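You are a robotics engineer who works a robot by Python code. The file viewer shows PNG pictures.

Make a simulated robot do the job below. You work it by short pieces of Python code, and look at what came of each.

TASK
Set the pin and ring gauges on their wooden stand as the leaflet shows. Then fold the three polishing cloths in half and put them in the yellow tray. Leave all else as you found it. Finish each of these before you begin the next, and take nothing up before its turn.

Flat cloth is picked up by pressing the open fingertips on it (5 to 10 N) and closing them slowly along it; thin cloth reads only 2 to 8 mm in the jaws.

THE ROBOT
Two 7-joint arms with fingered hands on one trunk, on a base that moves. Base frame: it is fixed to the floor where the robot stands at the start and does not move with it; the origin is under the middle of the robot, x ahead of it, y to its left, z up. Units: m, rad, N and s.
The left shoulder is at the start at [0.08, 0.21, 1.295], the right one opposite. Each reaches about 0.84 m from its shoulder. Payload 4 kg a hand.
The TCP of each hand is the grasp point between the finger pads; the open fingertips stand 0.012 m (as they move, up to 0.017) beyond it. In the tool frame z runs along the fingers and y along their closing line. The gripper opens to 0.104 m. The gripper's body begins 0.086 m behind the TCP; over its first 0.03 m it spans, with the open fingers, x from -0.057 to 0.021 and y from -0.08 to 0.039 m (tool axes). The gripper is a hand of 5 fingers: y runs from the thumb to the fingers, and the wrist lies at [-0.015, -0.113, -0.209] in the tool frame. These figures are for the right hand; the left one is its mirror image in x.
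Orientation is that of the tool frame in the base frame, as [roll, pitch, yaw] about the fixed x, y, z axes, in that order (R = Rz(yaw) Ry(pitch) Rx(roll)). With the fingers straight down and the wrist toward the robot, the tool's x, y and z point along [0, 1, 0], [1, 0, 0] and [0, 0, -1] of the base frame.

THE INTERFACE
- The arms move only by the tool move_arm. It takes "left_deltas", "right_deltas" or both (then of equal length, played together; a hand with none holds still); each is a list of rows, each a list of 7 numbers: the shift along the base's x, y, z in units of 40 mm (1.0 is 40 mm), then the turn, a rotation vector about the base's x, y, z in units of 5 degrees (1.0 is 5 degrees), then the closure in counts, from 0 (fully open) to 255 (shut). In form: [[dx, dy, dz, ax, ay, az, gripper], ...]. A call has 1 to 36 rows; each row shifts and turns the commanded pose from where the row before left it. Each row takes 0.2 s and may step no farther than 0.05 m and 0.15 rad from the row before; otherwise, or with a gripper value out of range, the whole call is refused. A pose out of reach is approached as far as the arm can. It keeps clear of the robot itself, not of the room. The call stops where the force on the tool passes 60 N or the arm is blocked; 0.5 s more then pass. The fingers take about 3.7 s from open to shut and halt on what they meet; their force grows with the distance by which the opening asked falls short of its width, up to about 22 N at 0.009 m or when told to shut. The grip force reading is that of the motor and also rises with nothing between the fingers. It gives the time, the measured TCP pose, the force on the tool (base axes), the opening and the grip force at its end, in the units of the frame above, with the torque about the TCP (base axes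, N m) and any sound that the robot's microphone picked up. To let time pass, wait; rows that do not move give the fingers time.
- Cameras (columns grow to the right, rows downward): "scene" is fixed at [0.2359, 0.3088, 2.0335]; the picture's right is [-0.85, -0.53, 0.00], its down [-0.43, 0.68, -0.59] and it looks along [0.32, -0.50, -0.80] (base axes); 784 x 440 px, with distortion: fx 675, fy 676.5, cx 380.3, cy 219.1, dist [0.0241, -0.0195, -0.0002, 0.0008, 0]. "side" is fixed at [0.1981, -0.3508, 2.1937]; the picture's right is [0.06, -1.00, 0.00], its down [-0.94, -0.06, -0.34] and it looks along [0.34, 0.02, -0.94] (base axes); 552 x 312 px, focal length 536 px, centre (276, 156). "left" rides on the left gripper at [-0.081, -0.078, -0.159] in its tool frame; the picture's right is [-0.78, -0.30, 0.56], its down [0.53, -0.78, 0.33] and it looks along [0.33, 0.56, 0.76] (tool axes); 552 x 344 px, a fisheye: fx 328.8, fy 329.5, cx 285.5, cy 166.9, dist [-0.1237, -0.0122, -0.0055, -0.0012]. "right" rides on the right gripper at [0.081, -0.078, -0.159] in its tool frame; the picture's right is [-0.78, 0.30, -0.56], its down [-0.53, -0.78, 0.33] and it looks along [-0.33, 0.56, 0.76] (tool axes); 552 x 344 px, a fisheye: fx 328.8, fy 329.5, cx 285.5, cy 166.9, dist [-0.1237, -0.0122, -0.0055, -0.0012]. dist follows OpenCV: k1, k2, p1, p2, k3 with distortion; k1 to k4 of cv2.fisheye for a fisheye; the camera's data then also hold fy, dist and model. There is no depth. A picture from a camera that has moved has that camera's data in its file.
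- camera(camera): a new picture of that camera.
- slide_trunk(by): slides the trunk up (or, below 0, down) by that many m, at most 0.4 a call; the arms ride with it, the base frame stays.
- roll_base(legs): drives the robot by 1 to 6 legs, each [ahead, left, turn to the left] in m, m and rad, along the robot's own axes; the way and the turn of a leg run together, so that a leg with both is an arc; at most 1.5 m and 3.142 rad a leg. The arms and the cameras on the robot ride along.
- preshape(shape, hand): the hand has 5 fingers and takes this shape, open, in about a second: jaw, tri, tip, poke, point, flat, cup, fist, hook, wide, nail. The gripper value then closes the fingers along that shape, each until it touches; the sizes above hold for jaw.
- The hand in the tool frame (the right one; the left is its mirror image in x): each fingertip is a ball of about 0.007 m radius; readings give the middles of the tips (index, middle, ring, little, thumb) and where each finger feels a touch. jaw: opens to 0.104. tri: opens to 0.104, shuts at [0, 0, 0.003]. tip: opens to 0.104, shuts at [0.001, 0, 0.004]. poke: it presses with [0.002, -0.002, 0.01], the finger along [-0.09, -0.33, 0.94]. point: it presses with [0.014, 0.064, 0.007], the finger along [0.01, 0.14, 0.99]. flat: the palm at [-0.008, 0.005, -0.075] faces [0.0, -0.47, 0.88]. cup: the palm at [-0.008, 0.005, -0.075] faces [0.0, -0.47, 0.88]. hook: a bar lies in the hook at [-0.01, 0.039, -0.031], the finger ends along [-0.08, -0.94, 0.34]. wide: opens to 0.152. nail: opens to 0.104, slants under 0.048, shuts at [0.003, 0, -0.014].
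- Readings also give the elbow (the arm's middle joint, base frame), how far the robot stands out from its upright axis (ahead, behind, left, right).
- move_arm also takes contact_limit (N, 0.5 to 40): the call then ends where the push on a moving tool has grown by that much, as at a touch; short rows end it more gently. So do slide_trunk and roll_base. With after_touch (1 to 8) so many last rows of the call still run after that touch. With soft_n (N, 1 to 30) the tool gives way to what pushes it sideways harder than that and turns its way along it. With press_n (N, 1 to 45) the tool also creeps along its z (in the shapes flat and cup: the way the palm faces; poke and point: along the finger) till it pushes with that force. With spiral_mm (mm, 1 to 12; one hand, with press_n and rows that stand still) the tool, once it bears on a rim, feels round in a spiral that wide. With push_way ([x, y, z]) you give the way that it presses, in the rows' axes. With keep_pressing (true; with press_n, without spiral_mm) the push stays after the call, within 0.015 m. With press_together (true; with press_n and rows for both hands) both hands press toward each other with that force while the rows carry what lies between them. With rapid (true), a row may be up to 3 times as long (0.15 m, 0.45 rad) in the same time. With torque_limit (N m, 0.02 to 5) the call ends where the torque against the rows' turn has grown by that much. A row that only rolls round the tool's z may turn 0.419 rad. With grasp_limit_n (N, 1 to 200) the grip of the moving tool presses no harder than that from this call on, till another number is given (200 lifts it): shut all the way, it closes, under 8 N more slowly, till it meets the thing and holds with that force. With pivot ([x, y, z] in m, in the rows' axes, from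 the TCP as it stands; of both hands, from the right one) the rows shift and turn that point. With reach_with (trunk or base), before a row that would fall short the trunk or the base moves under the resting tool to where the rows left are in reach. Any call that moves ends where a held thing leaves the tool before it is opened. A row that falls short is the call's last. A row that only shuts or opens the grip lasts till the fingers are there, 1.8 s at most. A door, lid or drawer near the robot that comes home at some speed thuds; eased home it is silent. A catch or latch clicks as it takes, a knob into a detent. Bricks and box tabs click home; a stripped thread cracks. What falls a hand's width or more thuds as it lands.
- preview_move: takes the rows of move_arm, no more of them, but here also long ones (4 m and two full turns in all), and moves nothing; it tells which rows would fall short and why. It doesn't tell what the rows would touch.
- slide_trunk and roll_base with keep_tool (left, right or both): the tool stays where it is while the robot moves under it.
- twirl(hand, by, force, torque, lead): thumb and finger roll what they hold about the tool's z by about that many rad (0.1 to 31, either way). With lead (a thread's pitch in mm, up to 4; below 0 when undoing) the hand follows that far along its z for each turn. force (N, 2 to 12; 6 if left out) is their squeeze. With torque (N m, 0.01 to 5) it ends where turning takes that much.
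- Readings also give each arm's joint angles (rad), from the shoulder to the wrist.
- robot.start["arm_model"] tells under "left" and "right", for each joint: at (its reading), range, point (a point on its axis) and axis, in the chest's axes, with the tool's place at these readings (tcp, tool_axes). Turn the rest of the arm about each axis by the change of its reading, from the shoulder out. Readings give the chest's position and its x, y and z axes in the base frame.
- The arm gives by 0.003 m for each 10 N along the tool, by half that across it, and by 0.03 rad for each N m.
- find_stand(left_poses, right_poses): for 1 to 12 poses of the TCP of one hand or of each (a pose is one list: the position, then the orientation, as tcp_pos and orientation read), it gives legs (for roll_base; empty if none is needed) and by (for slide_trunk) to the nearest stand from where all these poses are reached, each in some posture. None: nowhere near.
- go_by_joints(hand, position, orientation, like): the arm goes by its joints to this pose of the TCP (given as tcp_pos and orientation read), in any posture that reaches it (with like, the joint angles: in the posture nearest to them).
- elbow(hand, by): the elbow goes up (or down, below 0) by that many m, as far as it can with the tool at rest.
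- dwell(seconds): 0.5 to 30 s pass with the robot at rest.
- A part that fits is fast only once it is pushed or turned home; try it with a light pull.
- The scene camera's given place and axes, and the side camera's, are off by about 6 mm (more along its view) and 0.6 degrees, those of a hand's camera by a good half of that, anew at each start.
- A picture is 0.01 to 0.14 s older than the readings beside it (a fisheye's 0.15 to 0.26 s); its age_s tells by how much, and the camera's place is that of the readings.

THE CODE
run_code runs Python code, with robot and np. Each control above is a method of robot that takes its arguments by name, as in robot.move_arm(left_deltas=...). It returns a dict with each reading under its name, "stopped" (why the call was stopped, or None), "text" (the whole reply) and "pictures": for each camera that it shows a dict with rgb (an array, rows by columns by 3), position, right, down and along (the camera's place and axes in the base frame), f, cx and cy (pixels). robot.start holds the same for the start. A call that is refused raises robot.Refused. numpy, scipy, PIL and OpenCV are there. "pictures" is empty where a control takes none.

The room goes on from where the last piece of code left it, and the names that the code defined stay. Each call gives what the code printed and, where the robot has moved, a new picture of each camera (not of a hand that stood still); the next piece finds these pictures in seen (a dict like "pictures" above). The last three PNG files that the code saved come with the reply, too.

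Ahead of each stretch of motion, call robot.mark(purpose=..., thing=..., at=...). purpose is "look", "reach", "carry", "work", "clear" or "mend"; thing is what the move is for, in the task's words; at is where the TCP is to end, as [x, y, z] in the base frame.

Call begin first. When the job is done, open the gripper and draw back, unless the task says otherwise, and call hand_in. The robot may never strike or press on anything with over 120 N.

Request:
begin()

```text
The code runs in /workdir/runs/start0.
clock: 0.0
left_tcp_pos: [0.4713, 0.0163, 1.0344]
left_orientation: [-3.142, -0.002, 1.569]
left_wrist_force: [0.0, 0.0, 0.0]
left_wrist_torque: [0.0, 0.0, 0.0]
left_gripper_width: 0.1037
left_grasp_force: 0.0
left_shape: jaw
left_fingertips: [[-0.0064, 0.0578, 0.0028], [0.0102, 0.059, 0.004], [0.0277, 0.0597, -0.0008], [0.043, 0.0566, -0.0184], [-0.0005, -0.0595, 0.0016]]
left_joint angles: [-0.422, 0.506, -0.188, 1.84, -0.269, -1.784, 0.48]
left_elbow: [0.199, 0.161, 1.023]
right_tcp_pos: [0.3515, -0.2436, 1.0598]
right_orientation: [-3.142, 0.003, 1.573]
right_wrist_force: [0.0, 0.0, 0.0]
right_wrist_torque: [0.0, 0.0, 0.0]
right_gripper_width: 0.1037
right_grasp_force: 0.1
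right_shape: jaw
right_fingertips: [[0.0061, 0.0584, 0.0029], [-0.0106, 0.0597, 0.004], [-0.0282, 0.0596, 0.0005], [-0.0432, 0.0564, -0.0194], [0.0, -0.059, 0.0017]]
right_joint angles: [0.291, 0.192, 0.005, 2.454, 0.194, -2.011, -0.159]
right_elbow: [0.116, -0.221, 0.996]
trunk travel left (down, up): [-0.67, 0.17]
robot x, y, heading: [-0.0037, 0.0028, 0.004]
stands out: [0.55, 0.27, 0.3, 0.31]
chest position: [0.0025, -0.0007, 1.2947]
chest axes: [[1.0, 0.0, -0.0019], [0.0, 1.0, 0.0006], [0.0019, -0.0006, 1.0]]
at 0 s; pictures: scene, right, left, side
```

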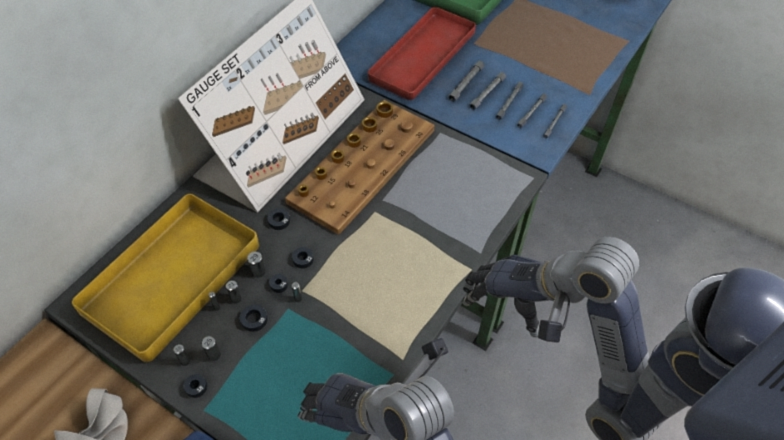

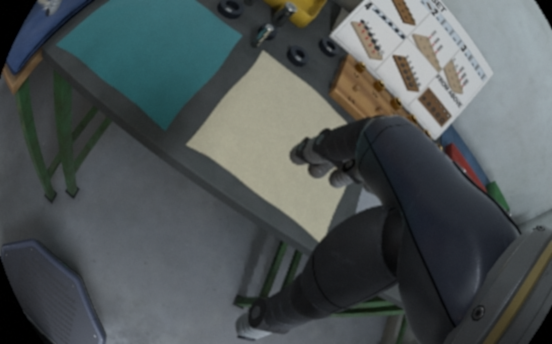

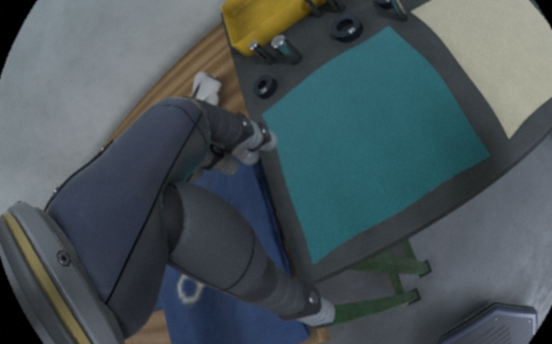

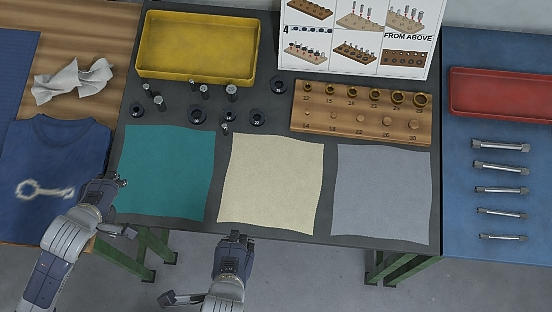

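```python
from PIL import Image
import cv2, os
print(robot.start.keys())
P=robot.start['pictures']
for k,v in P.items():
    print(k,{a:(b if a!='rgb' else b.shape) for a,b in v.items()})
def up(img,box,s,name):
    x0,y0,x1,y1=box
    im=Image.fromarray(img[y0:y1,x0:x1]).resize(((x1-x0)*s,(y1-y0)*s),Image.LANCZOS)
    im.save(name)
up(P['scene']['rgb'],(170,0,450,240),5,'a.png')
up(P['side']['rgb'],(260,0,450,160),7,'b.png')
up(P['side']['rgb'],(110,50,310,160),7,'c.png')
print(os.getcwd())
```

```text
dict_keys(['stopped', 'text', 'clock', 'left_tcp_pos', 'left_orientation', 'left_wrist_force', 'left_wrist_torque', 'left_gripper_width', 'left_grasp_force', 'left_shape', 'left_fingertips', 'left_joint angles', 'left_elbow', 'right_tcp_pos', 'right_orientation', 'right_wrist_force', 'right_wrist_torque', 'right_gripper_width', 'right_grasp_force', 'right_shape', 'right_fingertips', 'right_joint angles', 'right_elbow', 'trunk travel left (down, up)', 'robot x, y, heading', 'stands out', 'chest position', 'chest axes', 'pictures', 'arm_model'])
scene {'position': array([0.2359, 0.3088, 2.0335]), 'right': array([-0.8471, -0.5314,  0.    ]), 'down': array([-0.4275,  0.6816, -0.5939]), 'along': array([ 0.3156, -0.5031, -0.8046]), 'f': 675.0, 'cx': 380.3, 'cy': 219.1, 'fy': 676.5, 'dist': array([ 0.0241, -0.0195, -0.0002,  0.0008,  0.    ]), 'model': 'radial', 'age_s': 0.018, 'rgb': (440, 784, 3)}
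right {'position': array([ 0.2733, -0.162 ,  1.2187]), 'right': array([ 0.297 , -0.7741,  0.5591]), 'down': array([-0.7752, -0.5373, -0.3322]), 'along': array([ 0.5575, -0.3348, -0.7597]), 'f': 328.8, 'cx': 285.5, 'cy': 166.9, 'fy': 329.5, 'dist': array([-0.1237, -0.0122, -0.0055, -0.0012]), 'model': 'fisheye', 'age_s': 0.217, 'rgb': (344, 552, 3)}
left {'position': array([ 0.3923, -0.0647,  1.1933]), 'right': array([-0.2964, -0.775 , -0.5581]), 'down': array([-0.7764,  0.5359, -0.3318]), 'along': array([ 0.5563,  0.335 , -0.7605]), 'f': 328.8, 'cx': 285.5, 'cy': 166.9, 'fy': 329.5, 'dist': array([-0.1237, -0.0122, -0.0055, -0.0012]), 'model': 'fisheye', 'age_s': 0.254, 'rgb': (344, 552, 3)}
side {'position': array([ 0.1981, -0.3508,  2.1937]), 'right': array([ 0.0615, -0.9981,  0.    ]), 'down': array([-0.9379, -0.0578, -0.342 ]), 'along': array([ 0.3414,  0.021 , -0.9397]), 'f': 535.6, 'cx': 276.0, 'cy': 156.0, 'age_s': 0.039, 'rgb': (312, 552, 3)}
/workdir/runs/start0
at 0 s; pictures: a.png, b.png, c.png
```

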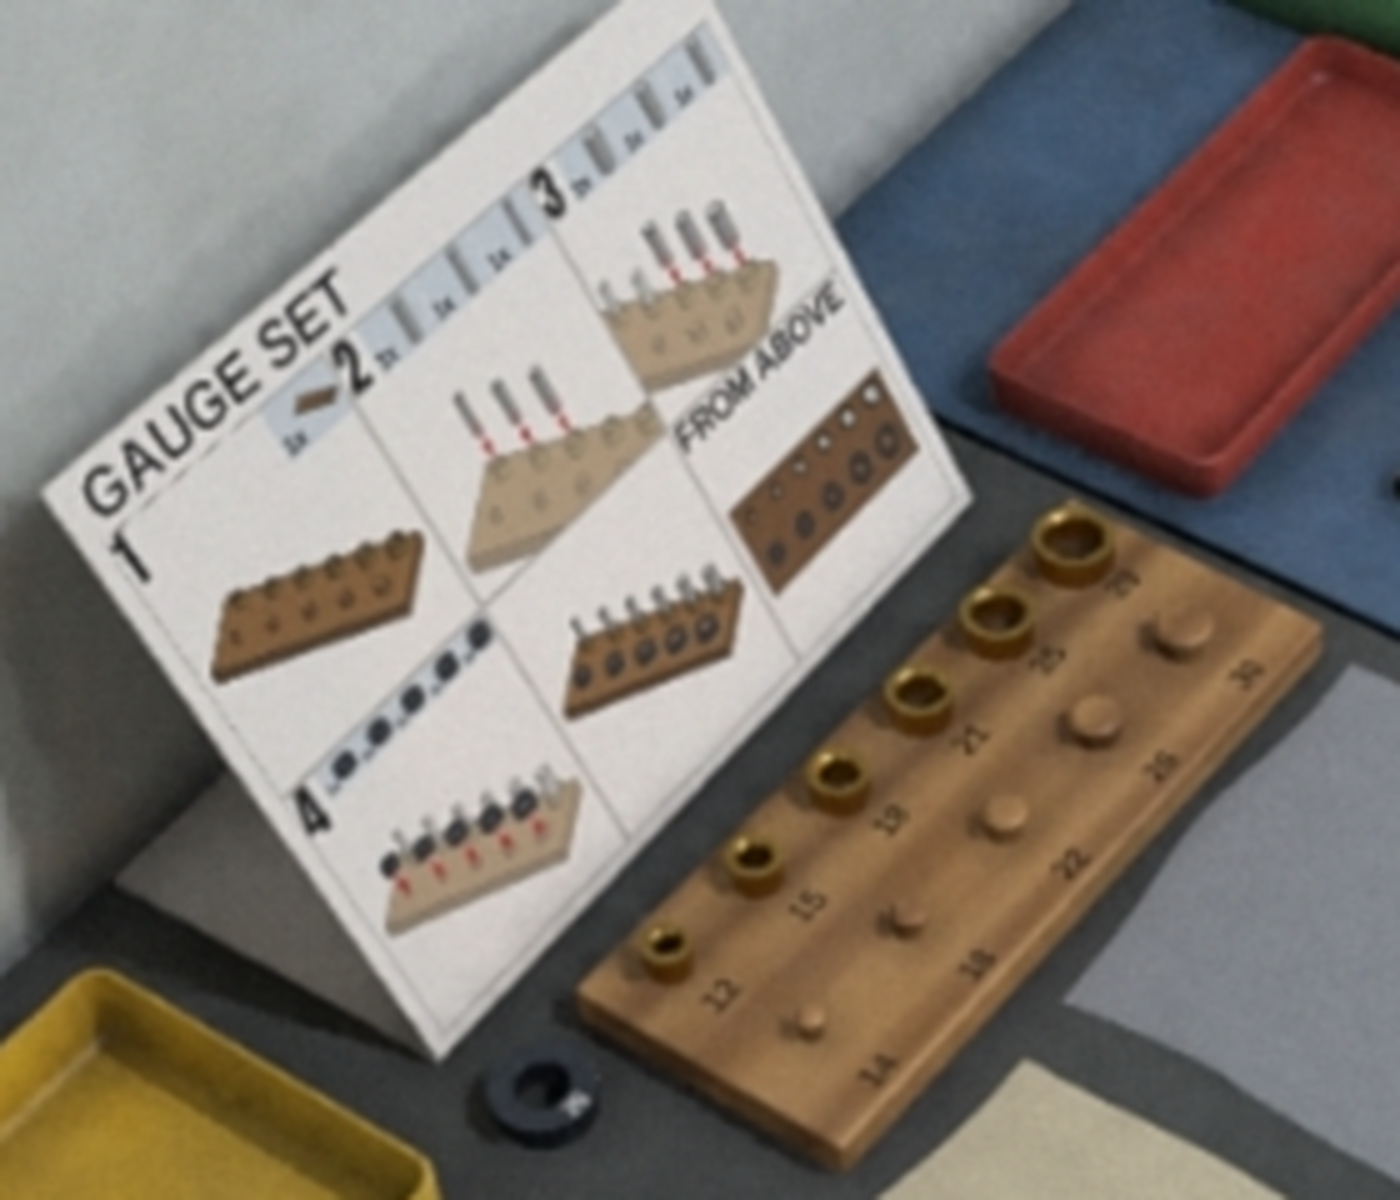

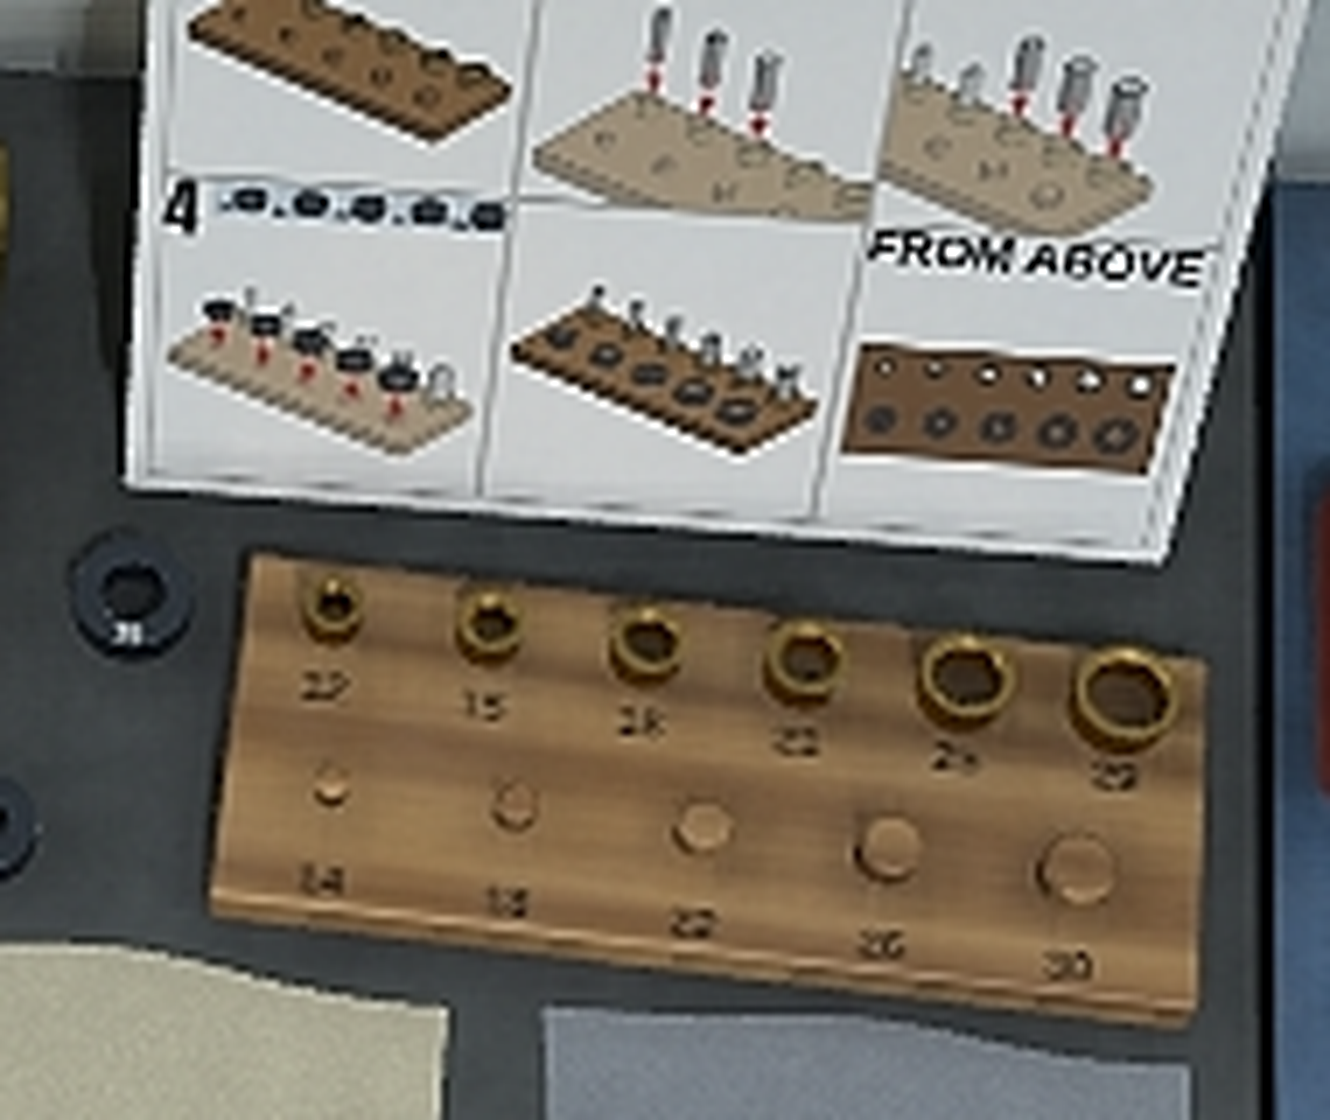

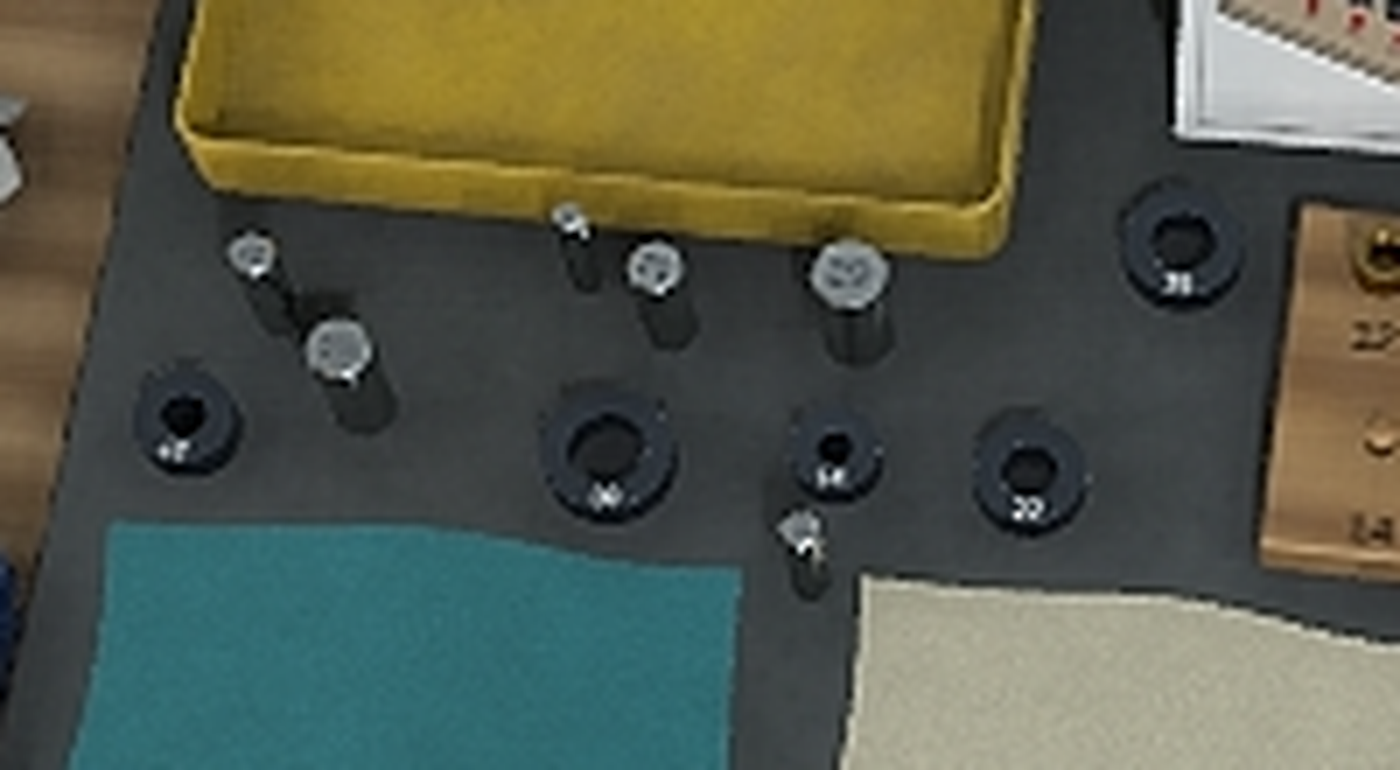

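```python
from scipy.spatial.transform import Rotation as Rot
from scipy.optimize import least_squares
def camR(c): return np.array([c['right'],c['down'],c['along']],float).T
def ray(c,u,v):
    K=np.array([[c['f'],0,c['cx']],[0,c.get('fy',c['f']),c['cy']],[0,0,1]])
    p=np.array([[[u,v]]],float)
    m=c.get('model')
    if m=='fisheye': x,y=cv2.fisheye.undistortPoints(p,K,np.array(c['dist'],float))[0,0]
    elif m=='radial': x,y=cv2.undistortPoints(p,K,np.array(c['dist'],float))[0,0]
    else: x,y=(u-c['cx'])/c['f'],(v-c['cy'])/c['f']
    d=camR(c)@np.array([x,y,1.]); return d/np.linalg.norm(d)
def proj(c,X):
    X=np.atleast_2d(np.array(X,float))
    Pc=(X-np.array(c['position']))@camR(c)
    x=Pc[:,0]/Pc[:,2]; y=Pc[:,1]/Pc[:,2]
    m=c.get('model'); fx=c['f']; fy=c.get('fy',fx)
    if m=='fisheye':
        k=c['dist']; r=np.hypot(Pc[:,0],Pc[:,1]); th=np.arctan2(r,Pc[:,2])
        td=th*(1+k[0]*th**2+k[1]*th**4+k[2]*th**6+k[3]*th**8)
        x=Pc[:,0]/np.maximum(r,1e-9)*td; y=Pc[:,1]/np.maximum(r,1e-9)*td
    elif m=='radial':
        k1,k2,p1,p2,k3=c['dist']; r2=x*x+y*y; s=1+k1*r2+k2*r2**2+k3*r2**3
        x,y=x*s+2*p1*x*y+p2*(r2+2*x*x), y*s+p1*(r2+2*y*y)+2*p2*x*y
    return np.c_[fx*x+c['cx'],fy*y+c['cy']]
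def onz(c,u,v,z):
    d=ray(c,u,v); p=np.array(c['position']); return p+d*(z-p[2])/d[2]
def tri(obs):
    A=np.zeros((3,3));b=np.zeros(3)
    for c,u,v in obs:
        d=ray(c,u,v);M=np.eye(3)-np.outer(d,d);A+=M;b+=M@np.array(c['position'])
    X=np.linalg.solve(A,b)
    err=[np.linalg.norm(proj(c,X)[0]-[u,v]) for c,u,v in obs]
    return X,np.round(err,2)
def grid(img,box,s,name,step=10,marks=None,gain=1.0):
    from PIL import ImageDraw
    x0,y0,x1,y1=box
    a=img[y0:y1,x0:x1]
    if gain!=1.0: a=(255*(a/255.)**(1/gain)).astype(np.uint8)
    im=Image.fromarray(a).resize(((x1-x0)*s,(y1-y0)*s),Image.BICUBIC)
    d=ImageDraw.Draw(im)
    if step:
      for x in range((x0//step+1)*step,x1,step):
        X=(x-x0+.5)*s; d.line([(X,0),(X,8)],fill=(255,255,0)); d.text((X+2,8),str(x),fill=(255,255,0))
      for y in range((y0//step+1)*step,y1,step):
        Y=(y-y0+.5)*s; d.line([(0,Y),(8,Y)],fill=(255,255,0)); d.text((10,Y-5),str(y),fill=(255,255,0))
    if marks is not None:
        for m in marks:
            for u,v in np.atleast_2d(m):
                X=(u-x0+.5)*s;Y=(v-y0+.5)*s; d.ellipse([X-1.2,Y-1.2,X+1.2,Y+1.2],fill=(255,0,0))
    im.save(name)
S0=P['scene'];D0=P['side'];R0=P['right'];L0=P['left']
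grid(S0['rgb'],(160,200,330,410),6,'a.png',gain=1.4)
grid(S0['rgb'],(275,90,445,245),8,'b.png',gain=1.2)
print(robot.start['arm_model'])
```

```text
{'left': {'at': [-0.4222, 0.50632, -0.18884, 1.83888, -0.26948, -1.78338, 0.47927], 'range': [[-1.8675, 1.8675], [-1.15192, 2.16421], [-2.56563, 2.56563], [0.03491, 2.56563], [-2.86234, 2.86234], [-2.00713, 2.00713], [-3.00197, 3.00197]], 'point': [[0.0774, 0.2108, 0.0701], [0.0775, 0.2107, 0.0001], [0.1175, 0.1928, -0.0785], [0.1966, 0.1614, -0.2715], [0.2384, 0.1247, -0.1907], [0.3532, 0.0325, -0.0495], [0.3955, 0.0325, -0.1053]], 'axis': [[-0.0019, 0.0006, 1.0], [-0.4098, -0.9122, -0.0003], [-0.444, 0.1992, 0.8736], [-0.5522, -0.8287, -0.0917], [-0.5628, 0.4516, -0.6923], [-0.3685, -0.8868, -0.2789], [-0.6044, 0.0006, 0.7967]], 'slides': [False, False, False, False, False, False, False], 'tcp': [0.4673, 0.0174, -0.2584], 'tool_axes': [[0.0013, 1.0, 0.0002], [1.0, -0.0013, 0.0033], [0.0033, 0.0002, -1.0]]}, 'right': {'at': [0.29164, 0.19111, 0.00471, 2.45393, 0.19338, -2.01079, -0.15935], 'range': [[-1.8675, 1.8675], [-1.15192, 2.16421], [-2.56563, 2.56563], [0.03491, 2.56563], [-2.86234, 2.86234], [-2.00713, 2.00713], [-3.00197, 3.00197]], 'point': [[0.0774, -0.2092, 0.0704], [0.0775, -0.2093, 0.0004], [0.0941, -0.2142, -0.088], [0.1139, -0.2201, -0.2979], [0.1406, -0.2283, -0.2039], [0.2332, -0.2568, -0.0243], [0.2755, -0.2569, -0.0801]], 'axis': [[0.0019, -0.0006, -1.0], [-0.2876, -0.9578, 0.0], [0.1839, -0.0552, -0.9814], [-0.292, -0.9564, -0.0009], [0.4537, -0.1394, 0.8802], [-0.1247, -0.9879, -0.0921], [0.6052, -0.0022, -0.7961]], 'slides': [False, False, False, False, False, False, False], 'tcp': [0.3475, -0.2424, -0.2331], 'tool_axes': [[-0.0016, 1.0, -0.0039], [1.0, 0.0016, 0.0042], [0.0042, -0.0039, -1.0]]}}
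at 0 s; pictures: a.png, b.png
```

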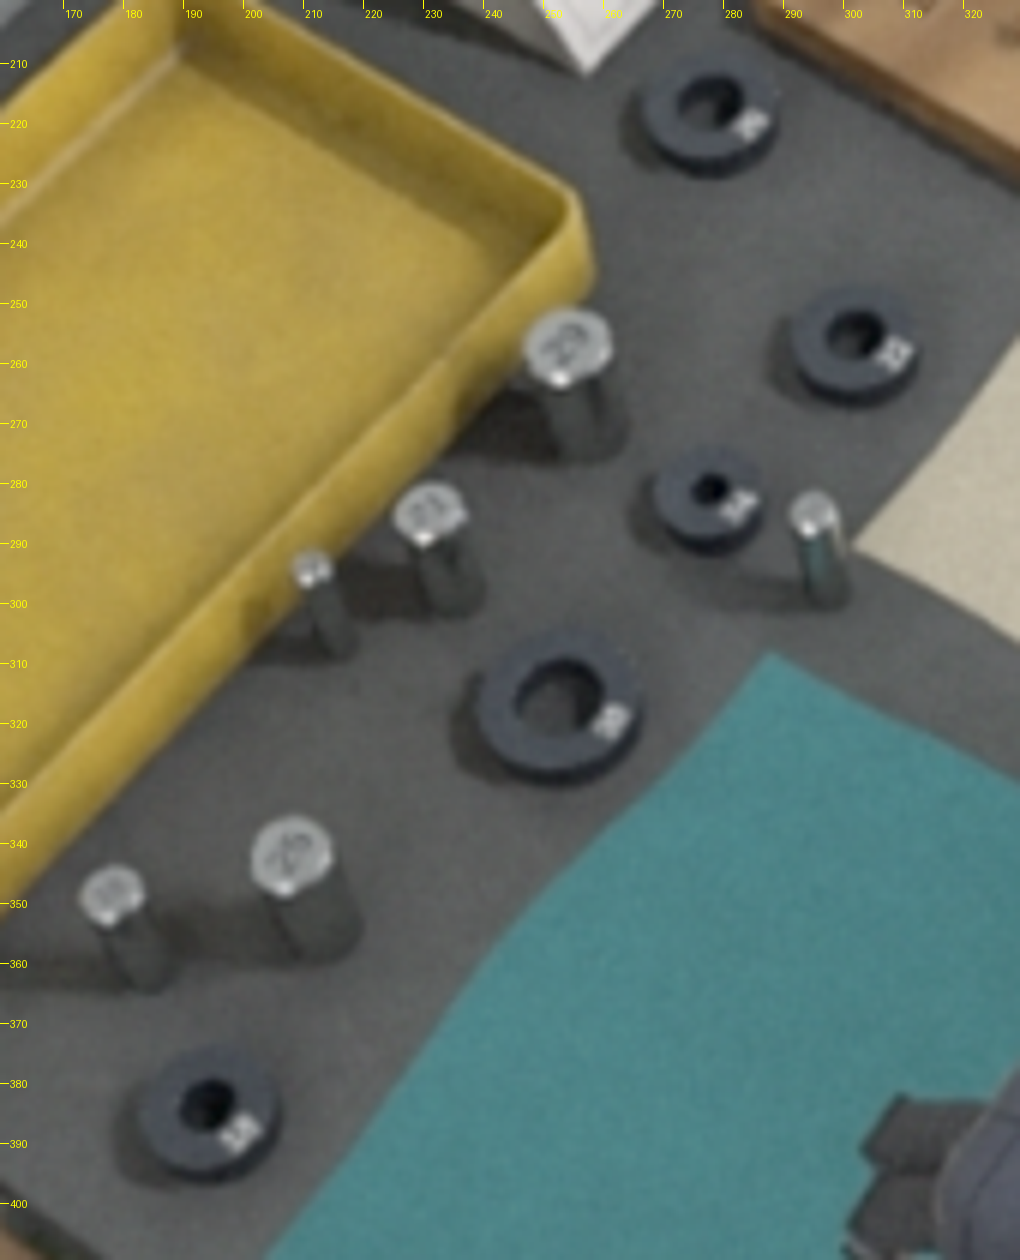

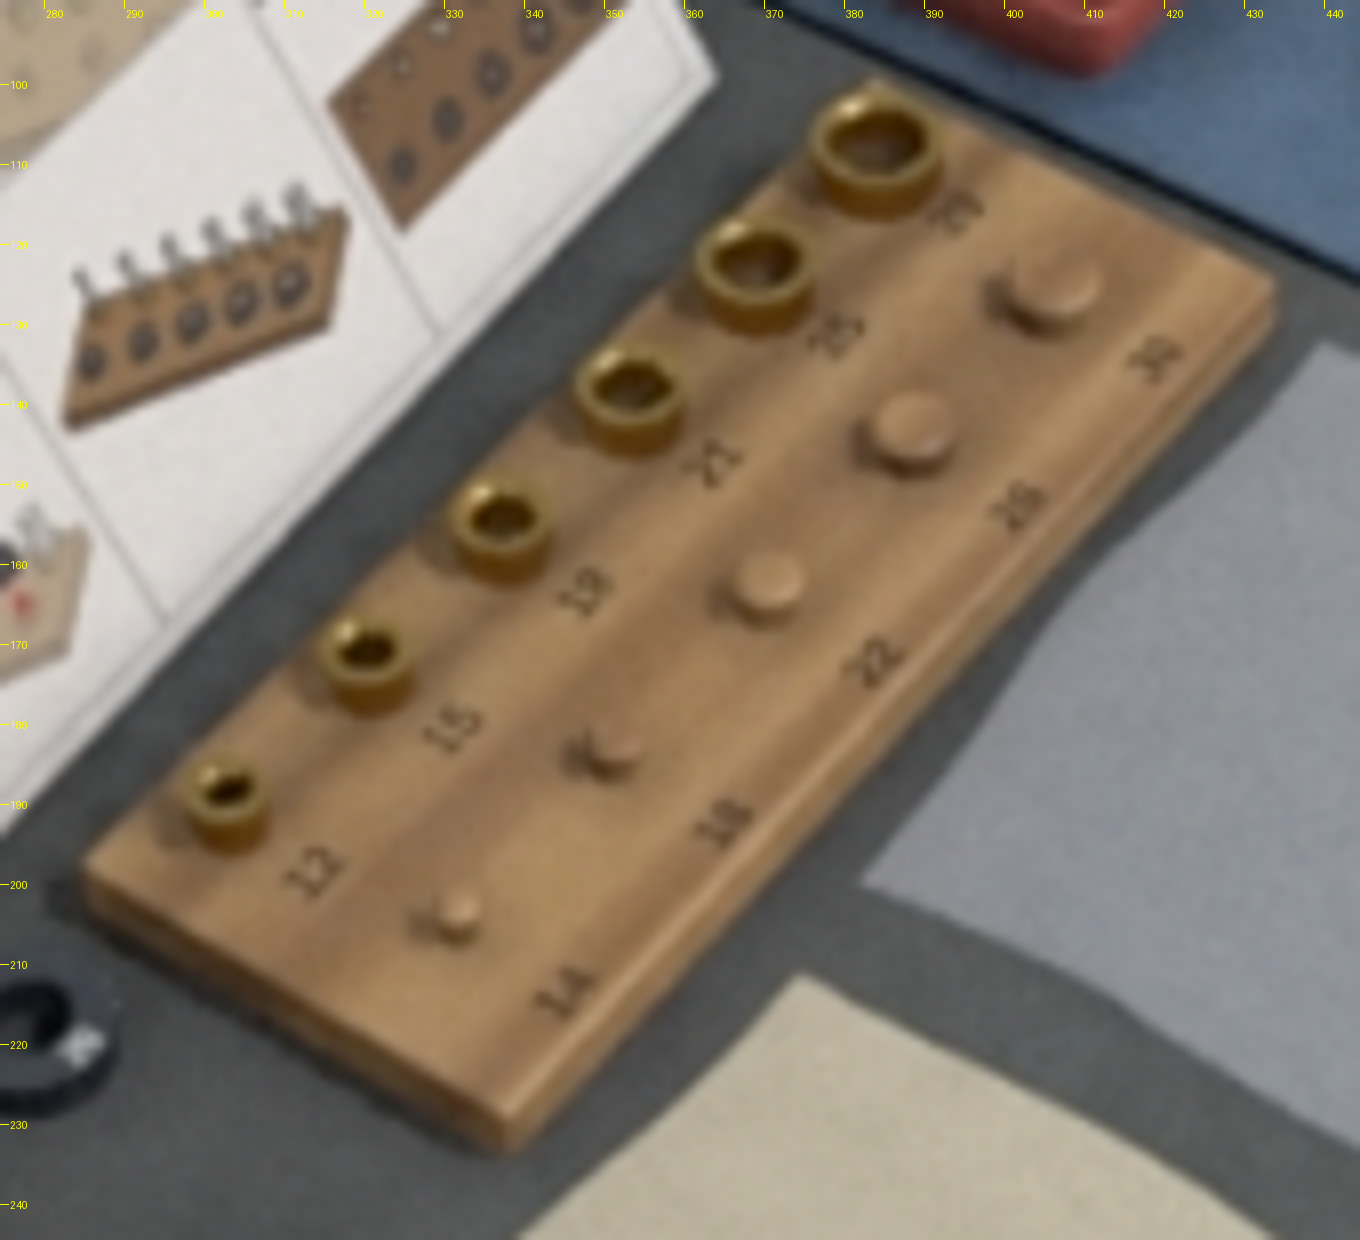

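```python
grid(D0['rgb'],(120,65,295,145),8,'a.png',gain=1.4)
grid(D0['rgb'],(280,65,445,155),8,'b.png',gain=1.2)
grid(R0['rgb'],(200,0,440,150),6,'c.png',gain=1.4)
```

```text
at 0 s; pictures: a.png, b.png, c.png
```

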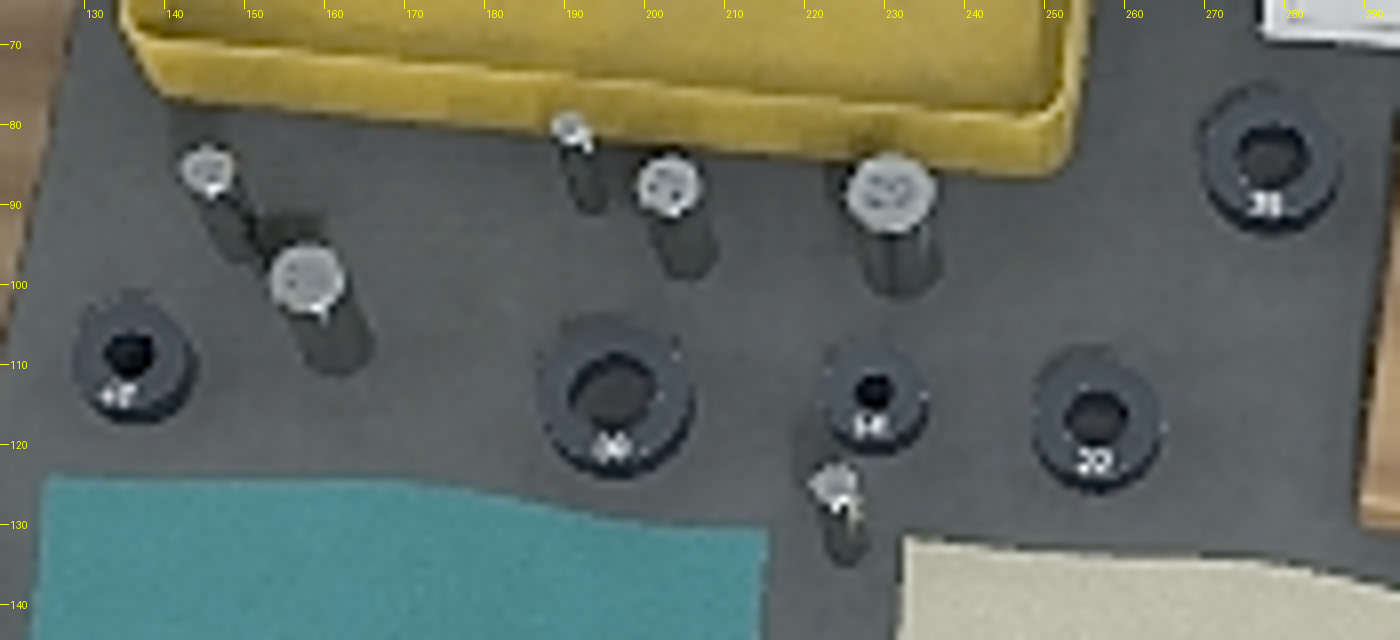

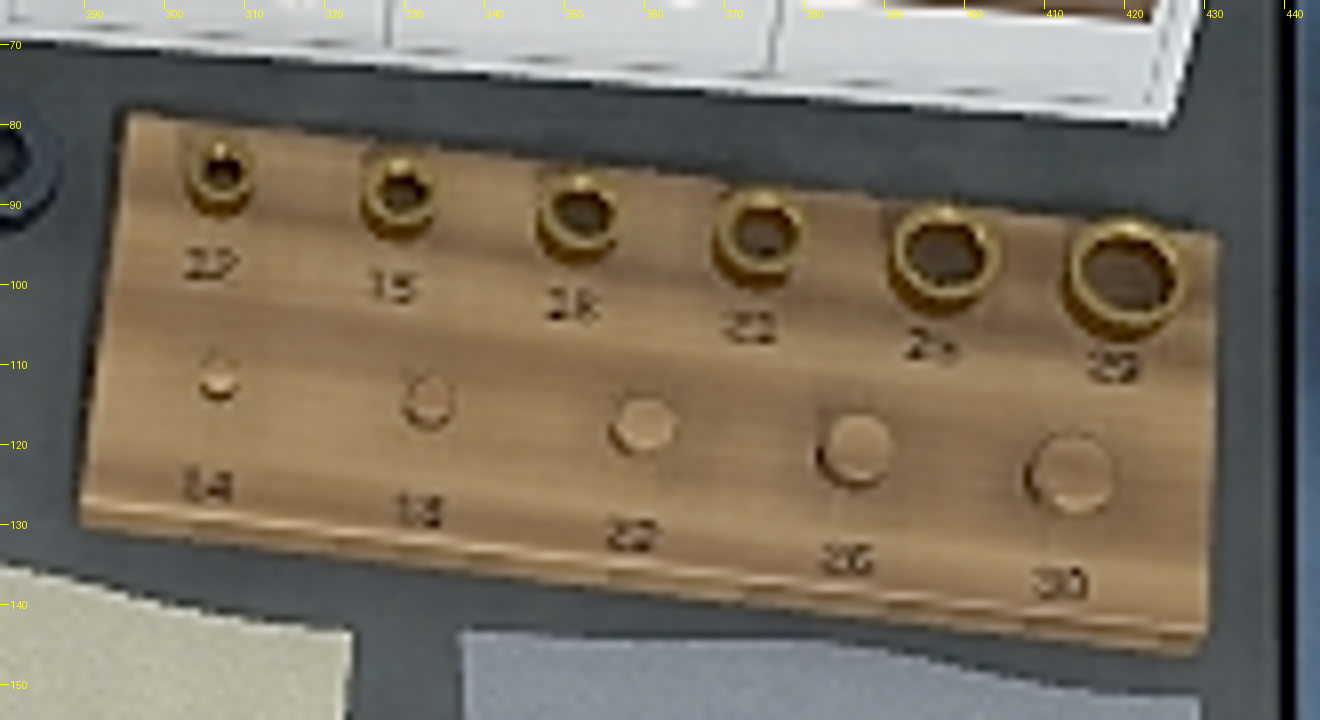

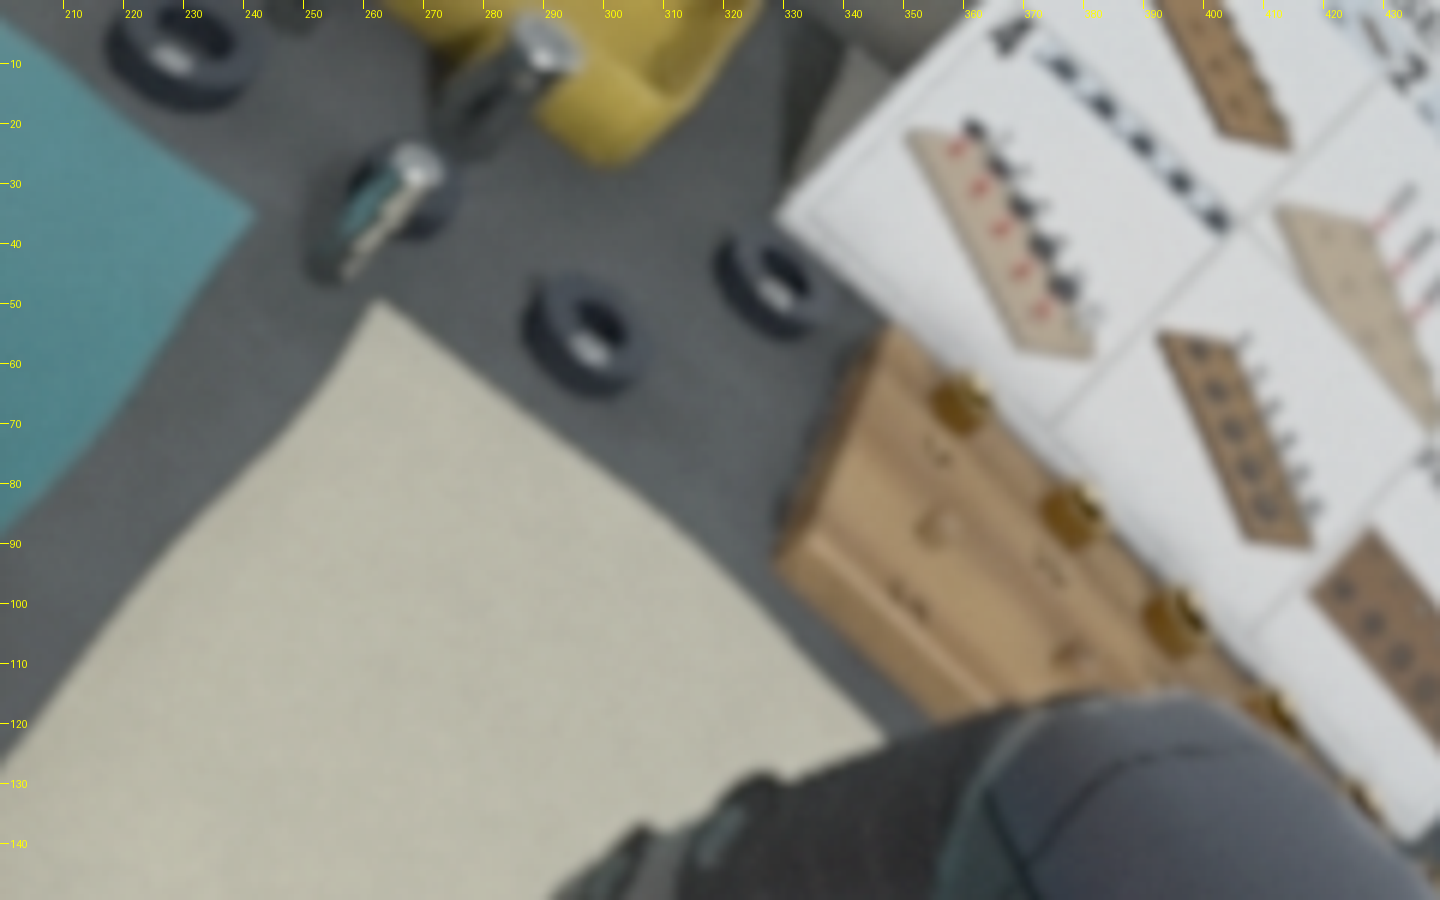

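```python
grid(L0['rgb'],(210,0,552,290),4,'a.png',gain=1.4,step=20)
grid(R0['rgb'],(20,0,380,260),4,'b.png',gain=1.4,step=20)
grid(D0['rgb'],(90,100,460,270),4,'c.png',gain=1.2,step=20)
```

```text
at 0 s; pictures: a.png, b.png, c.png
```

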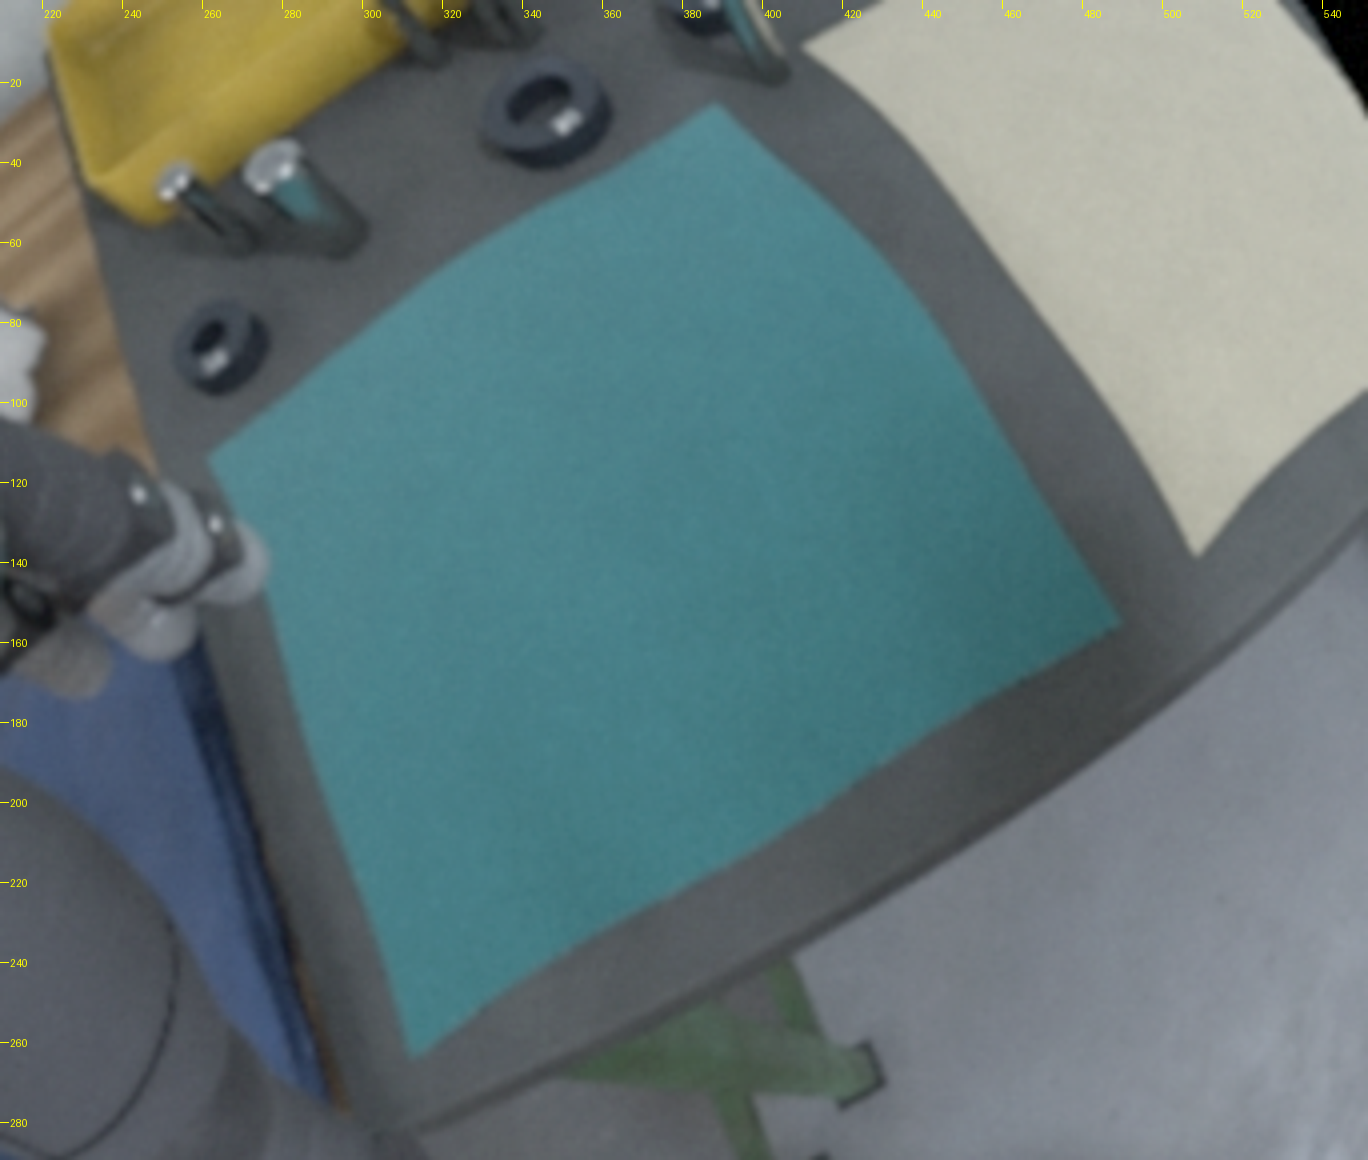

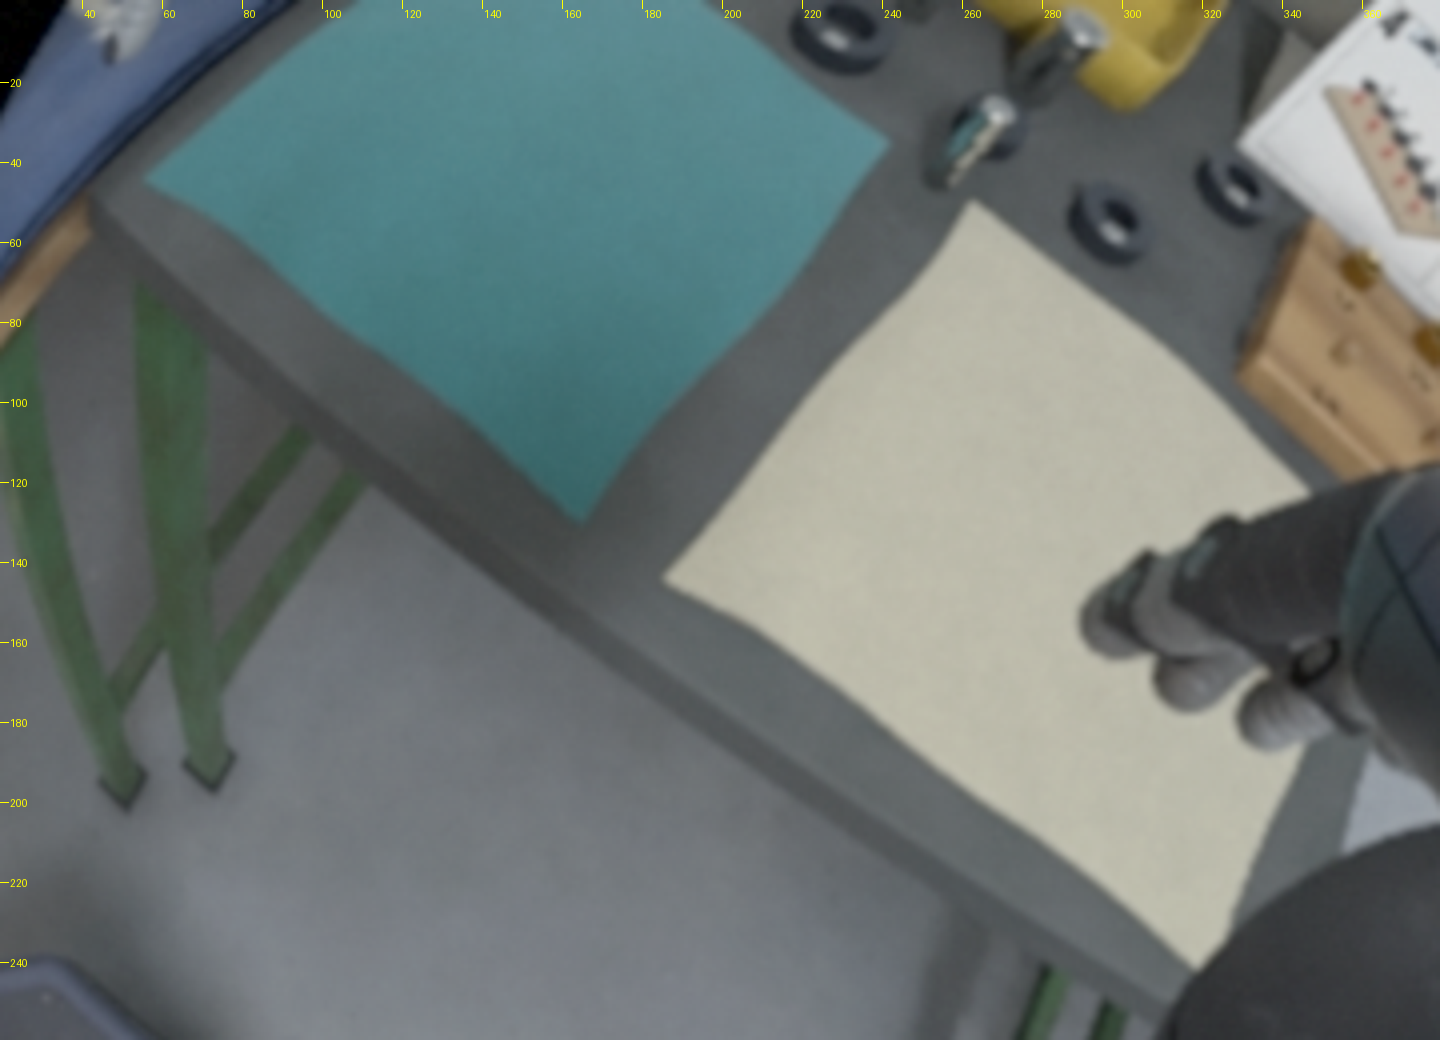

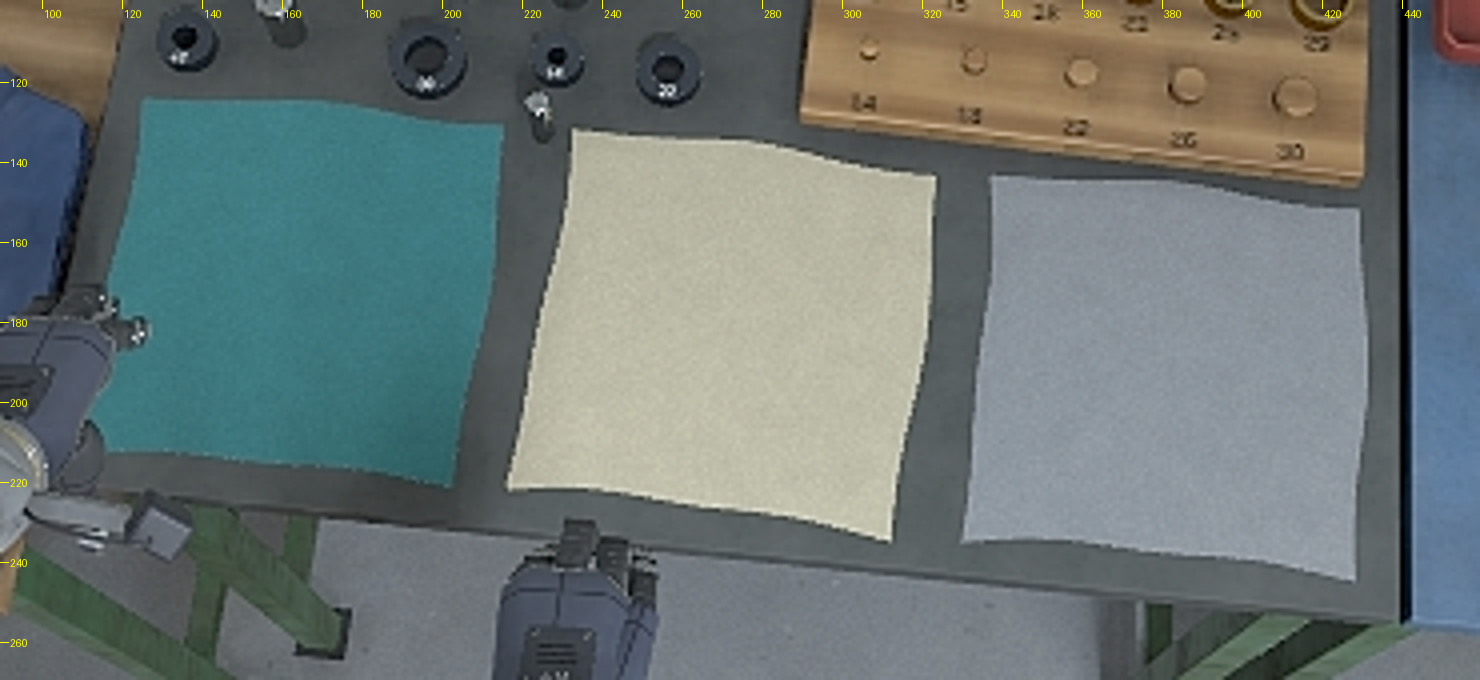

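```python
grid(S0['rgb'],(190,115,560,440),4,'a.png',gain=1.2,step=20)
grid(S0['rgb'],(40,170,290,380),5,'b.png',gain=1.2,step=20)
grid(D0['rgb'],(120,0,290,100),7,'c.png',gain=1.2,step=10)
```

```text
at 0 s; pictures: a.png, b.png, c.png
```

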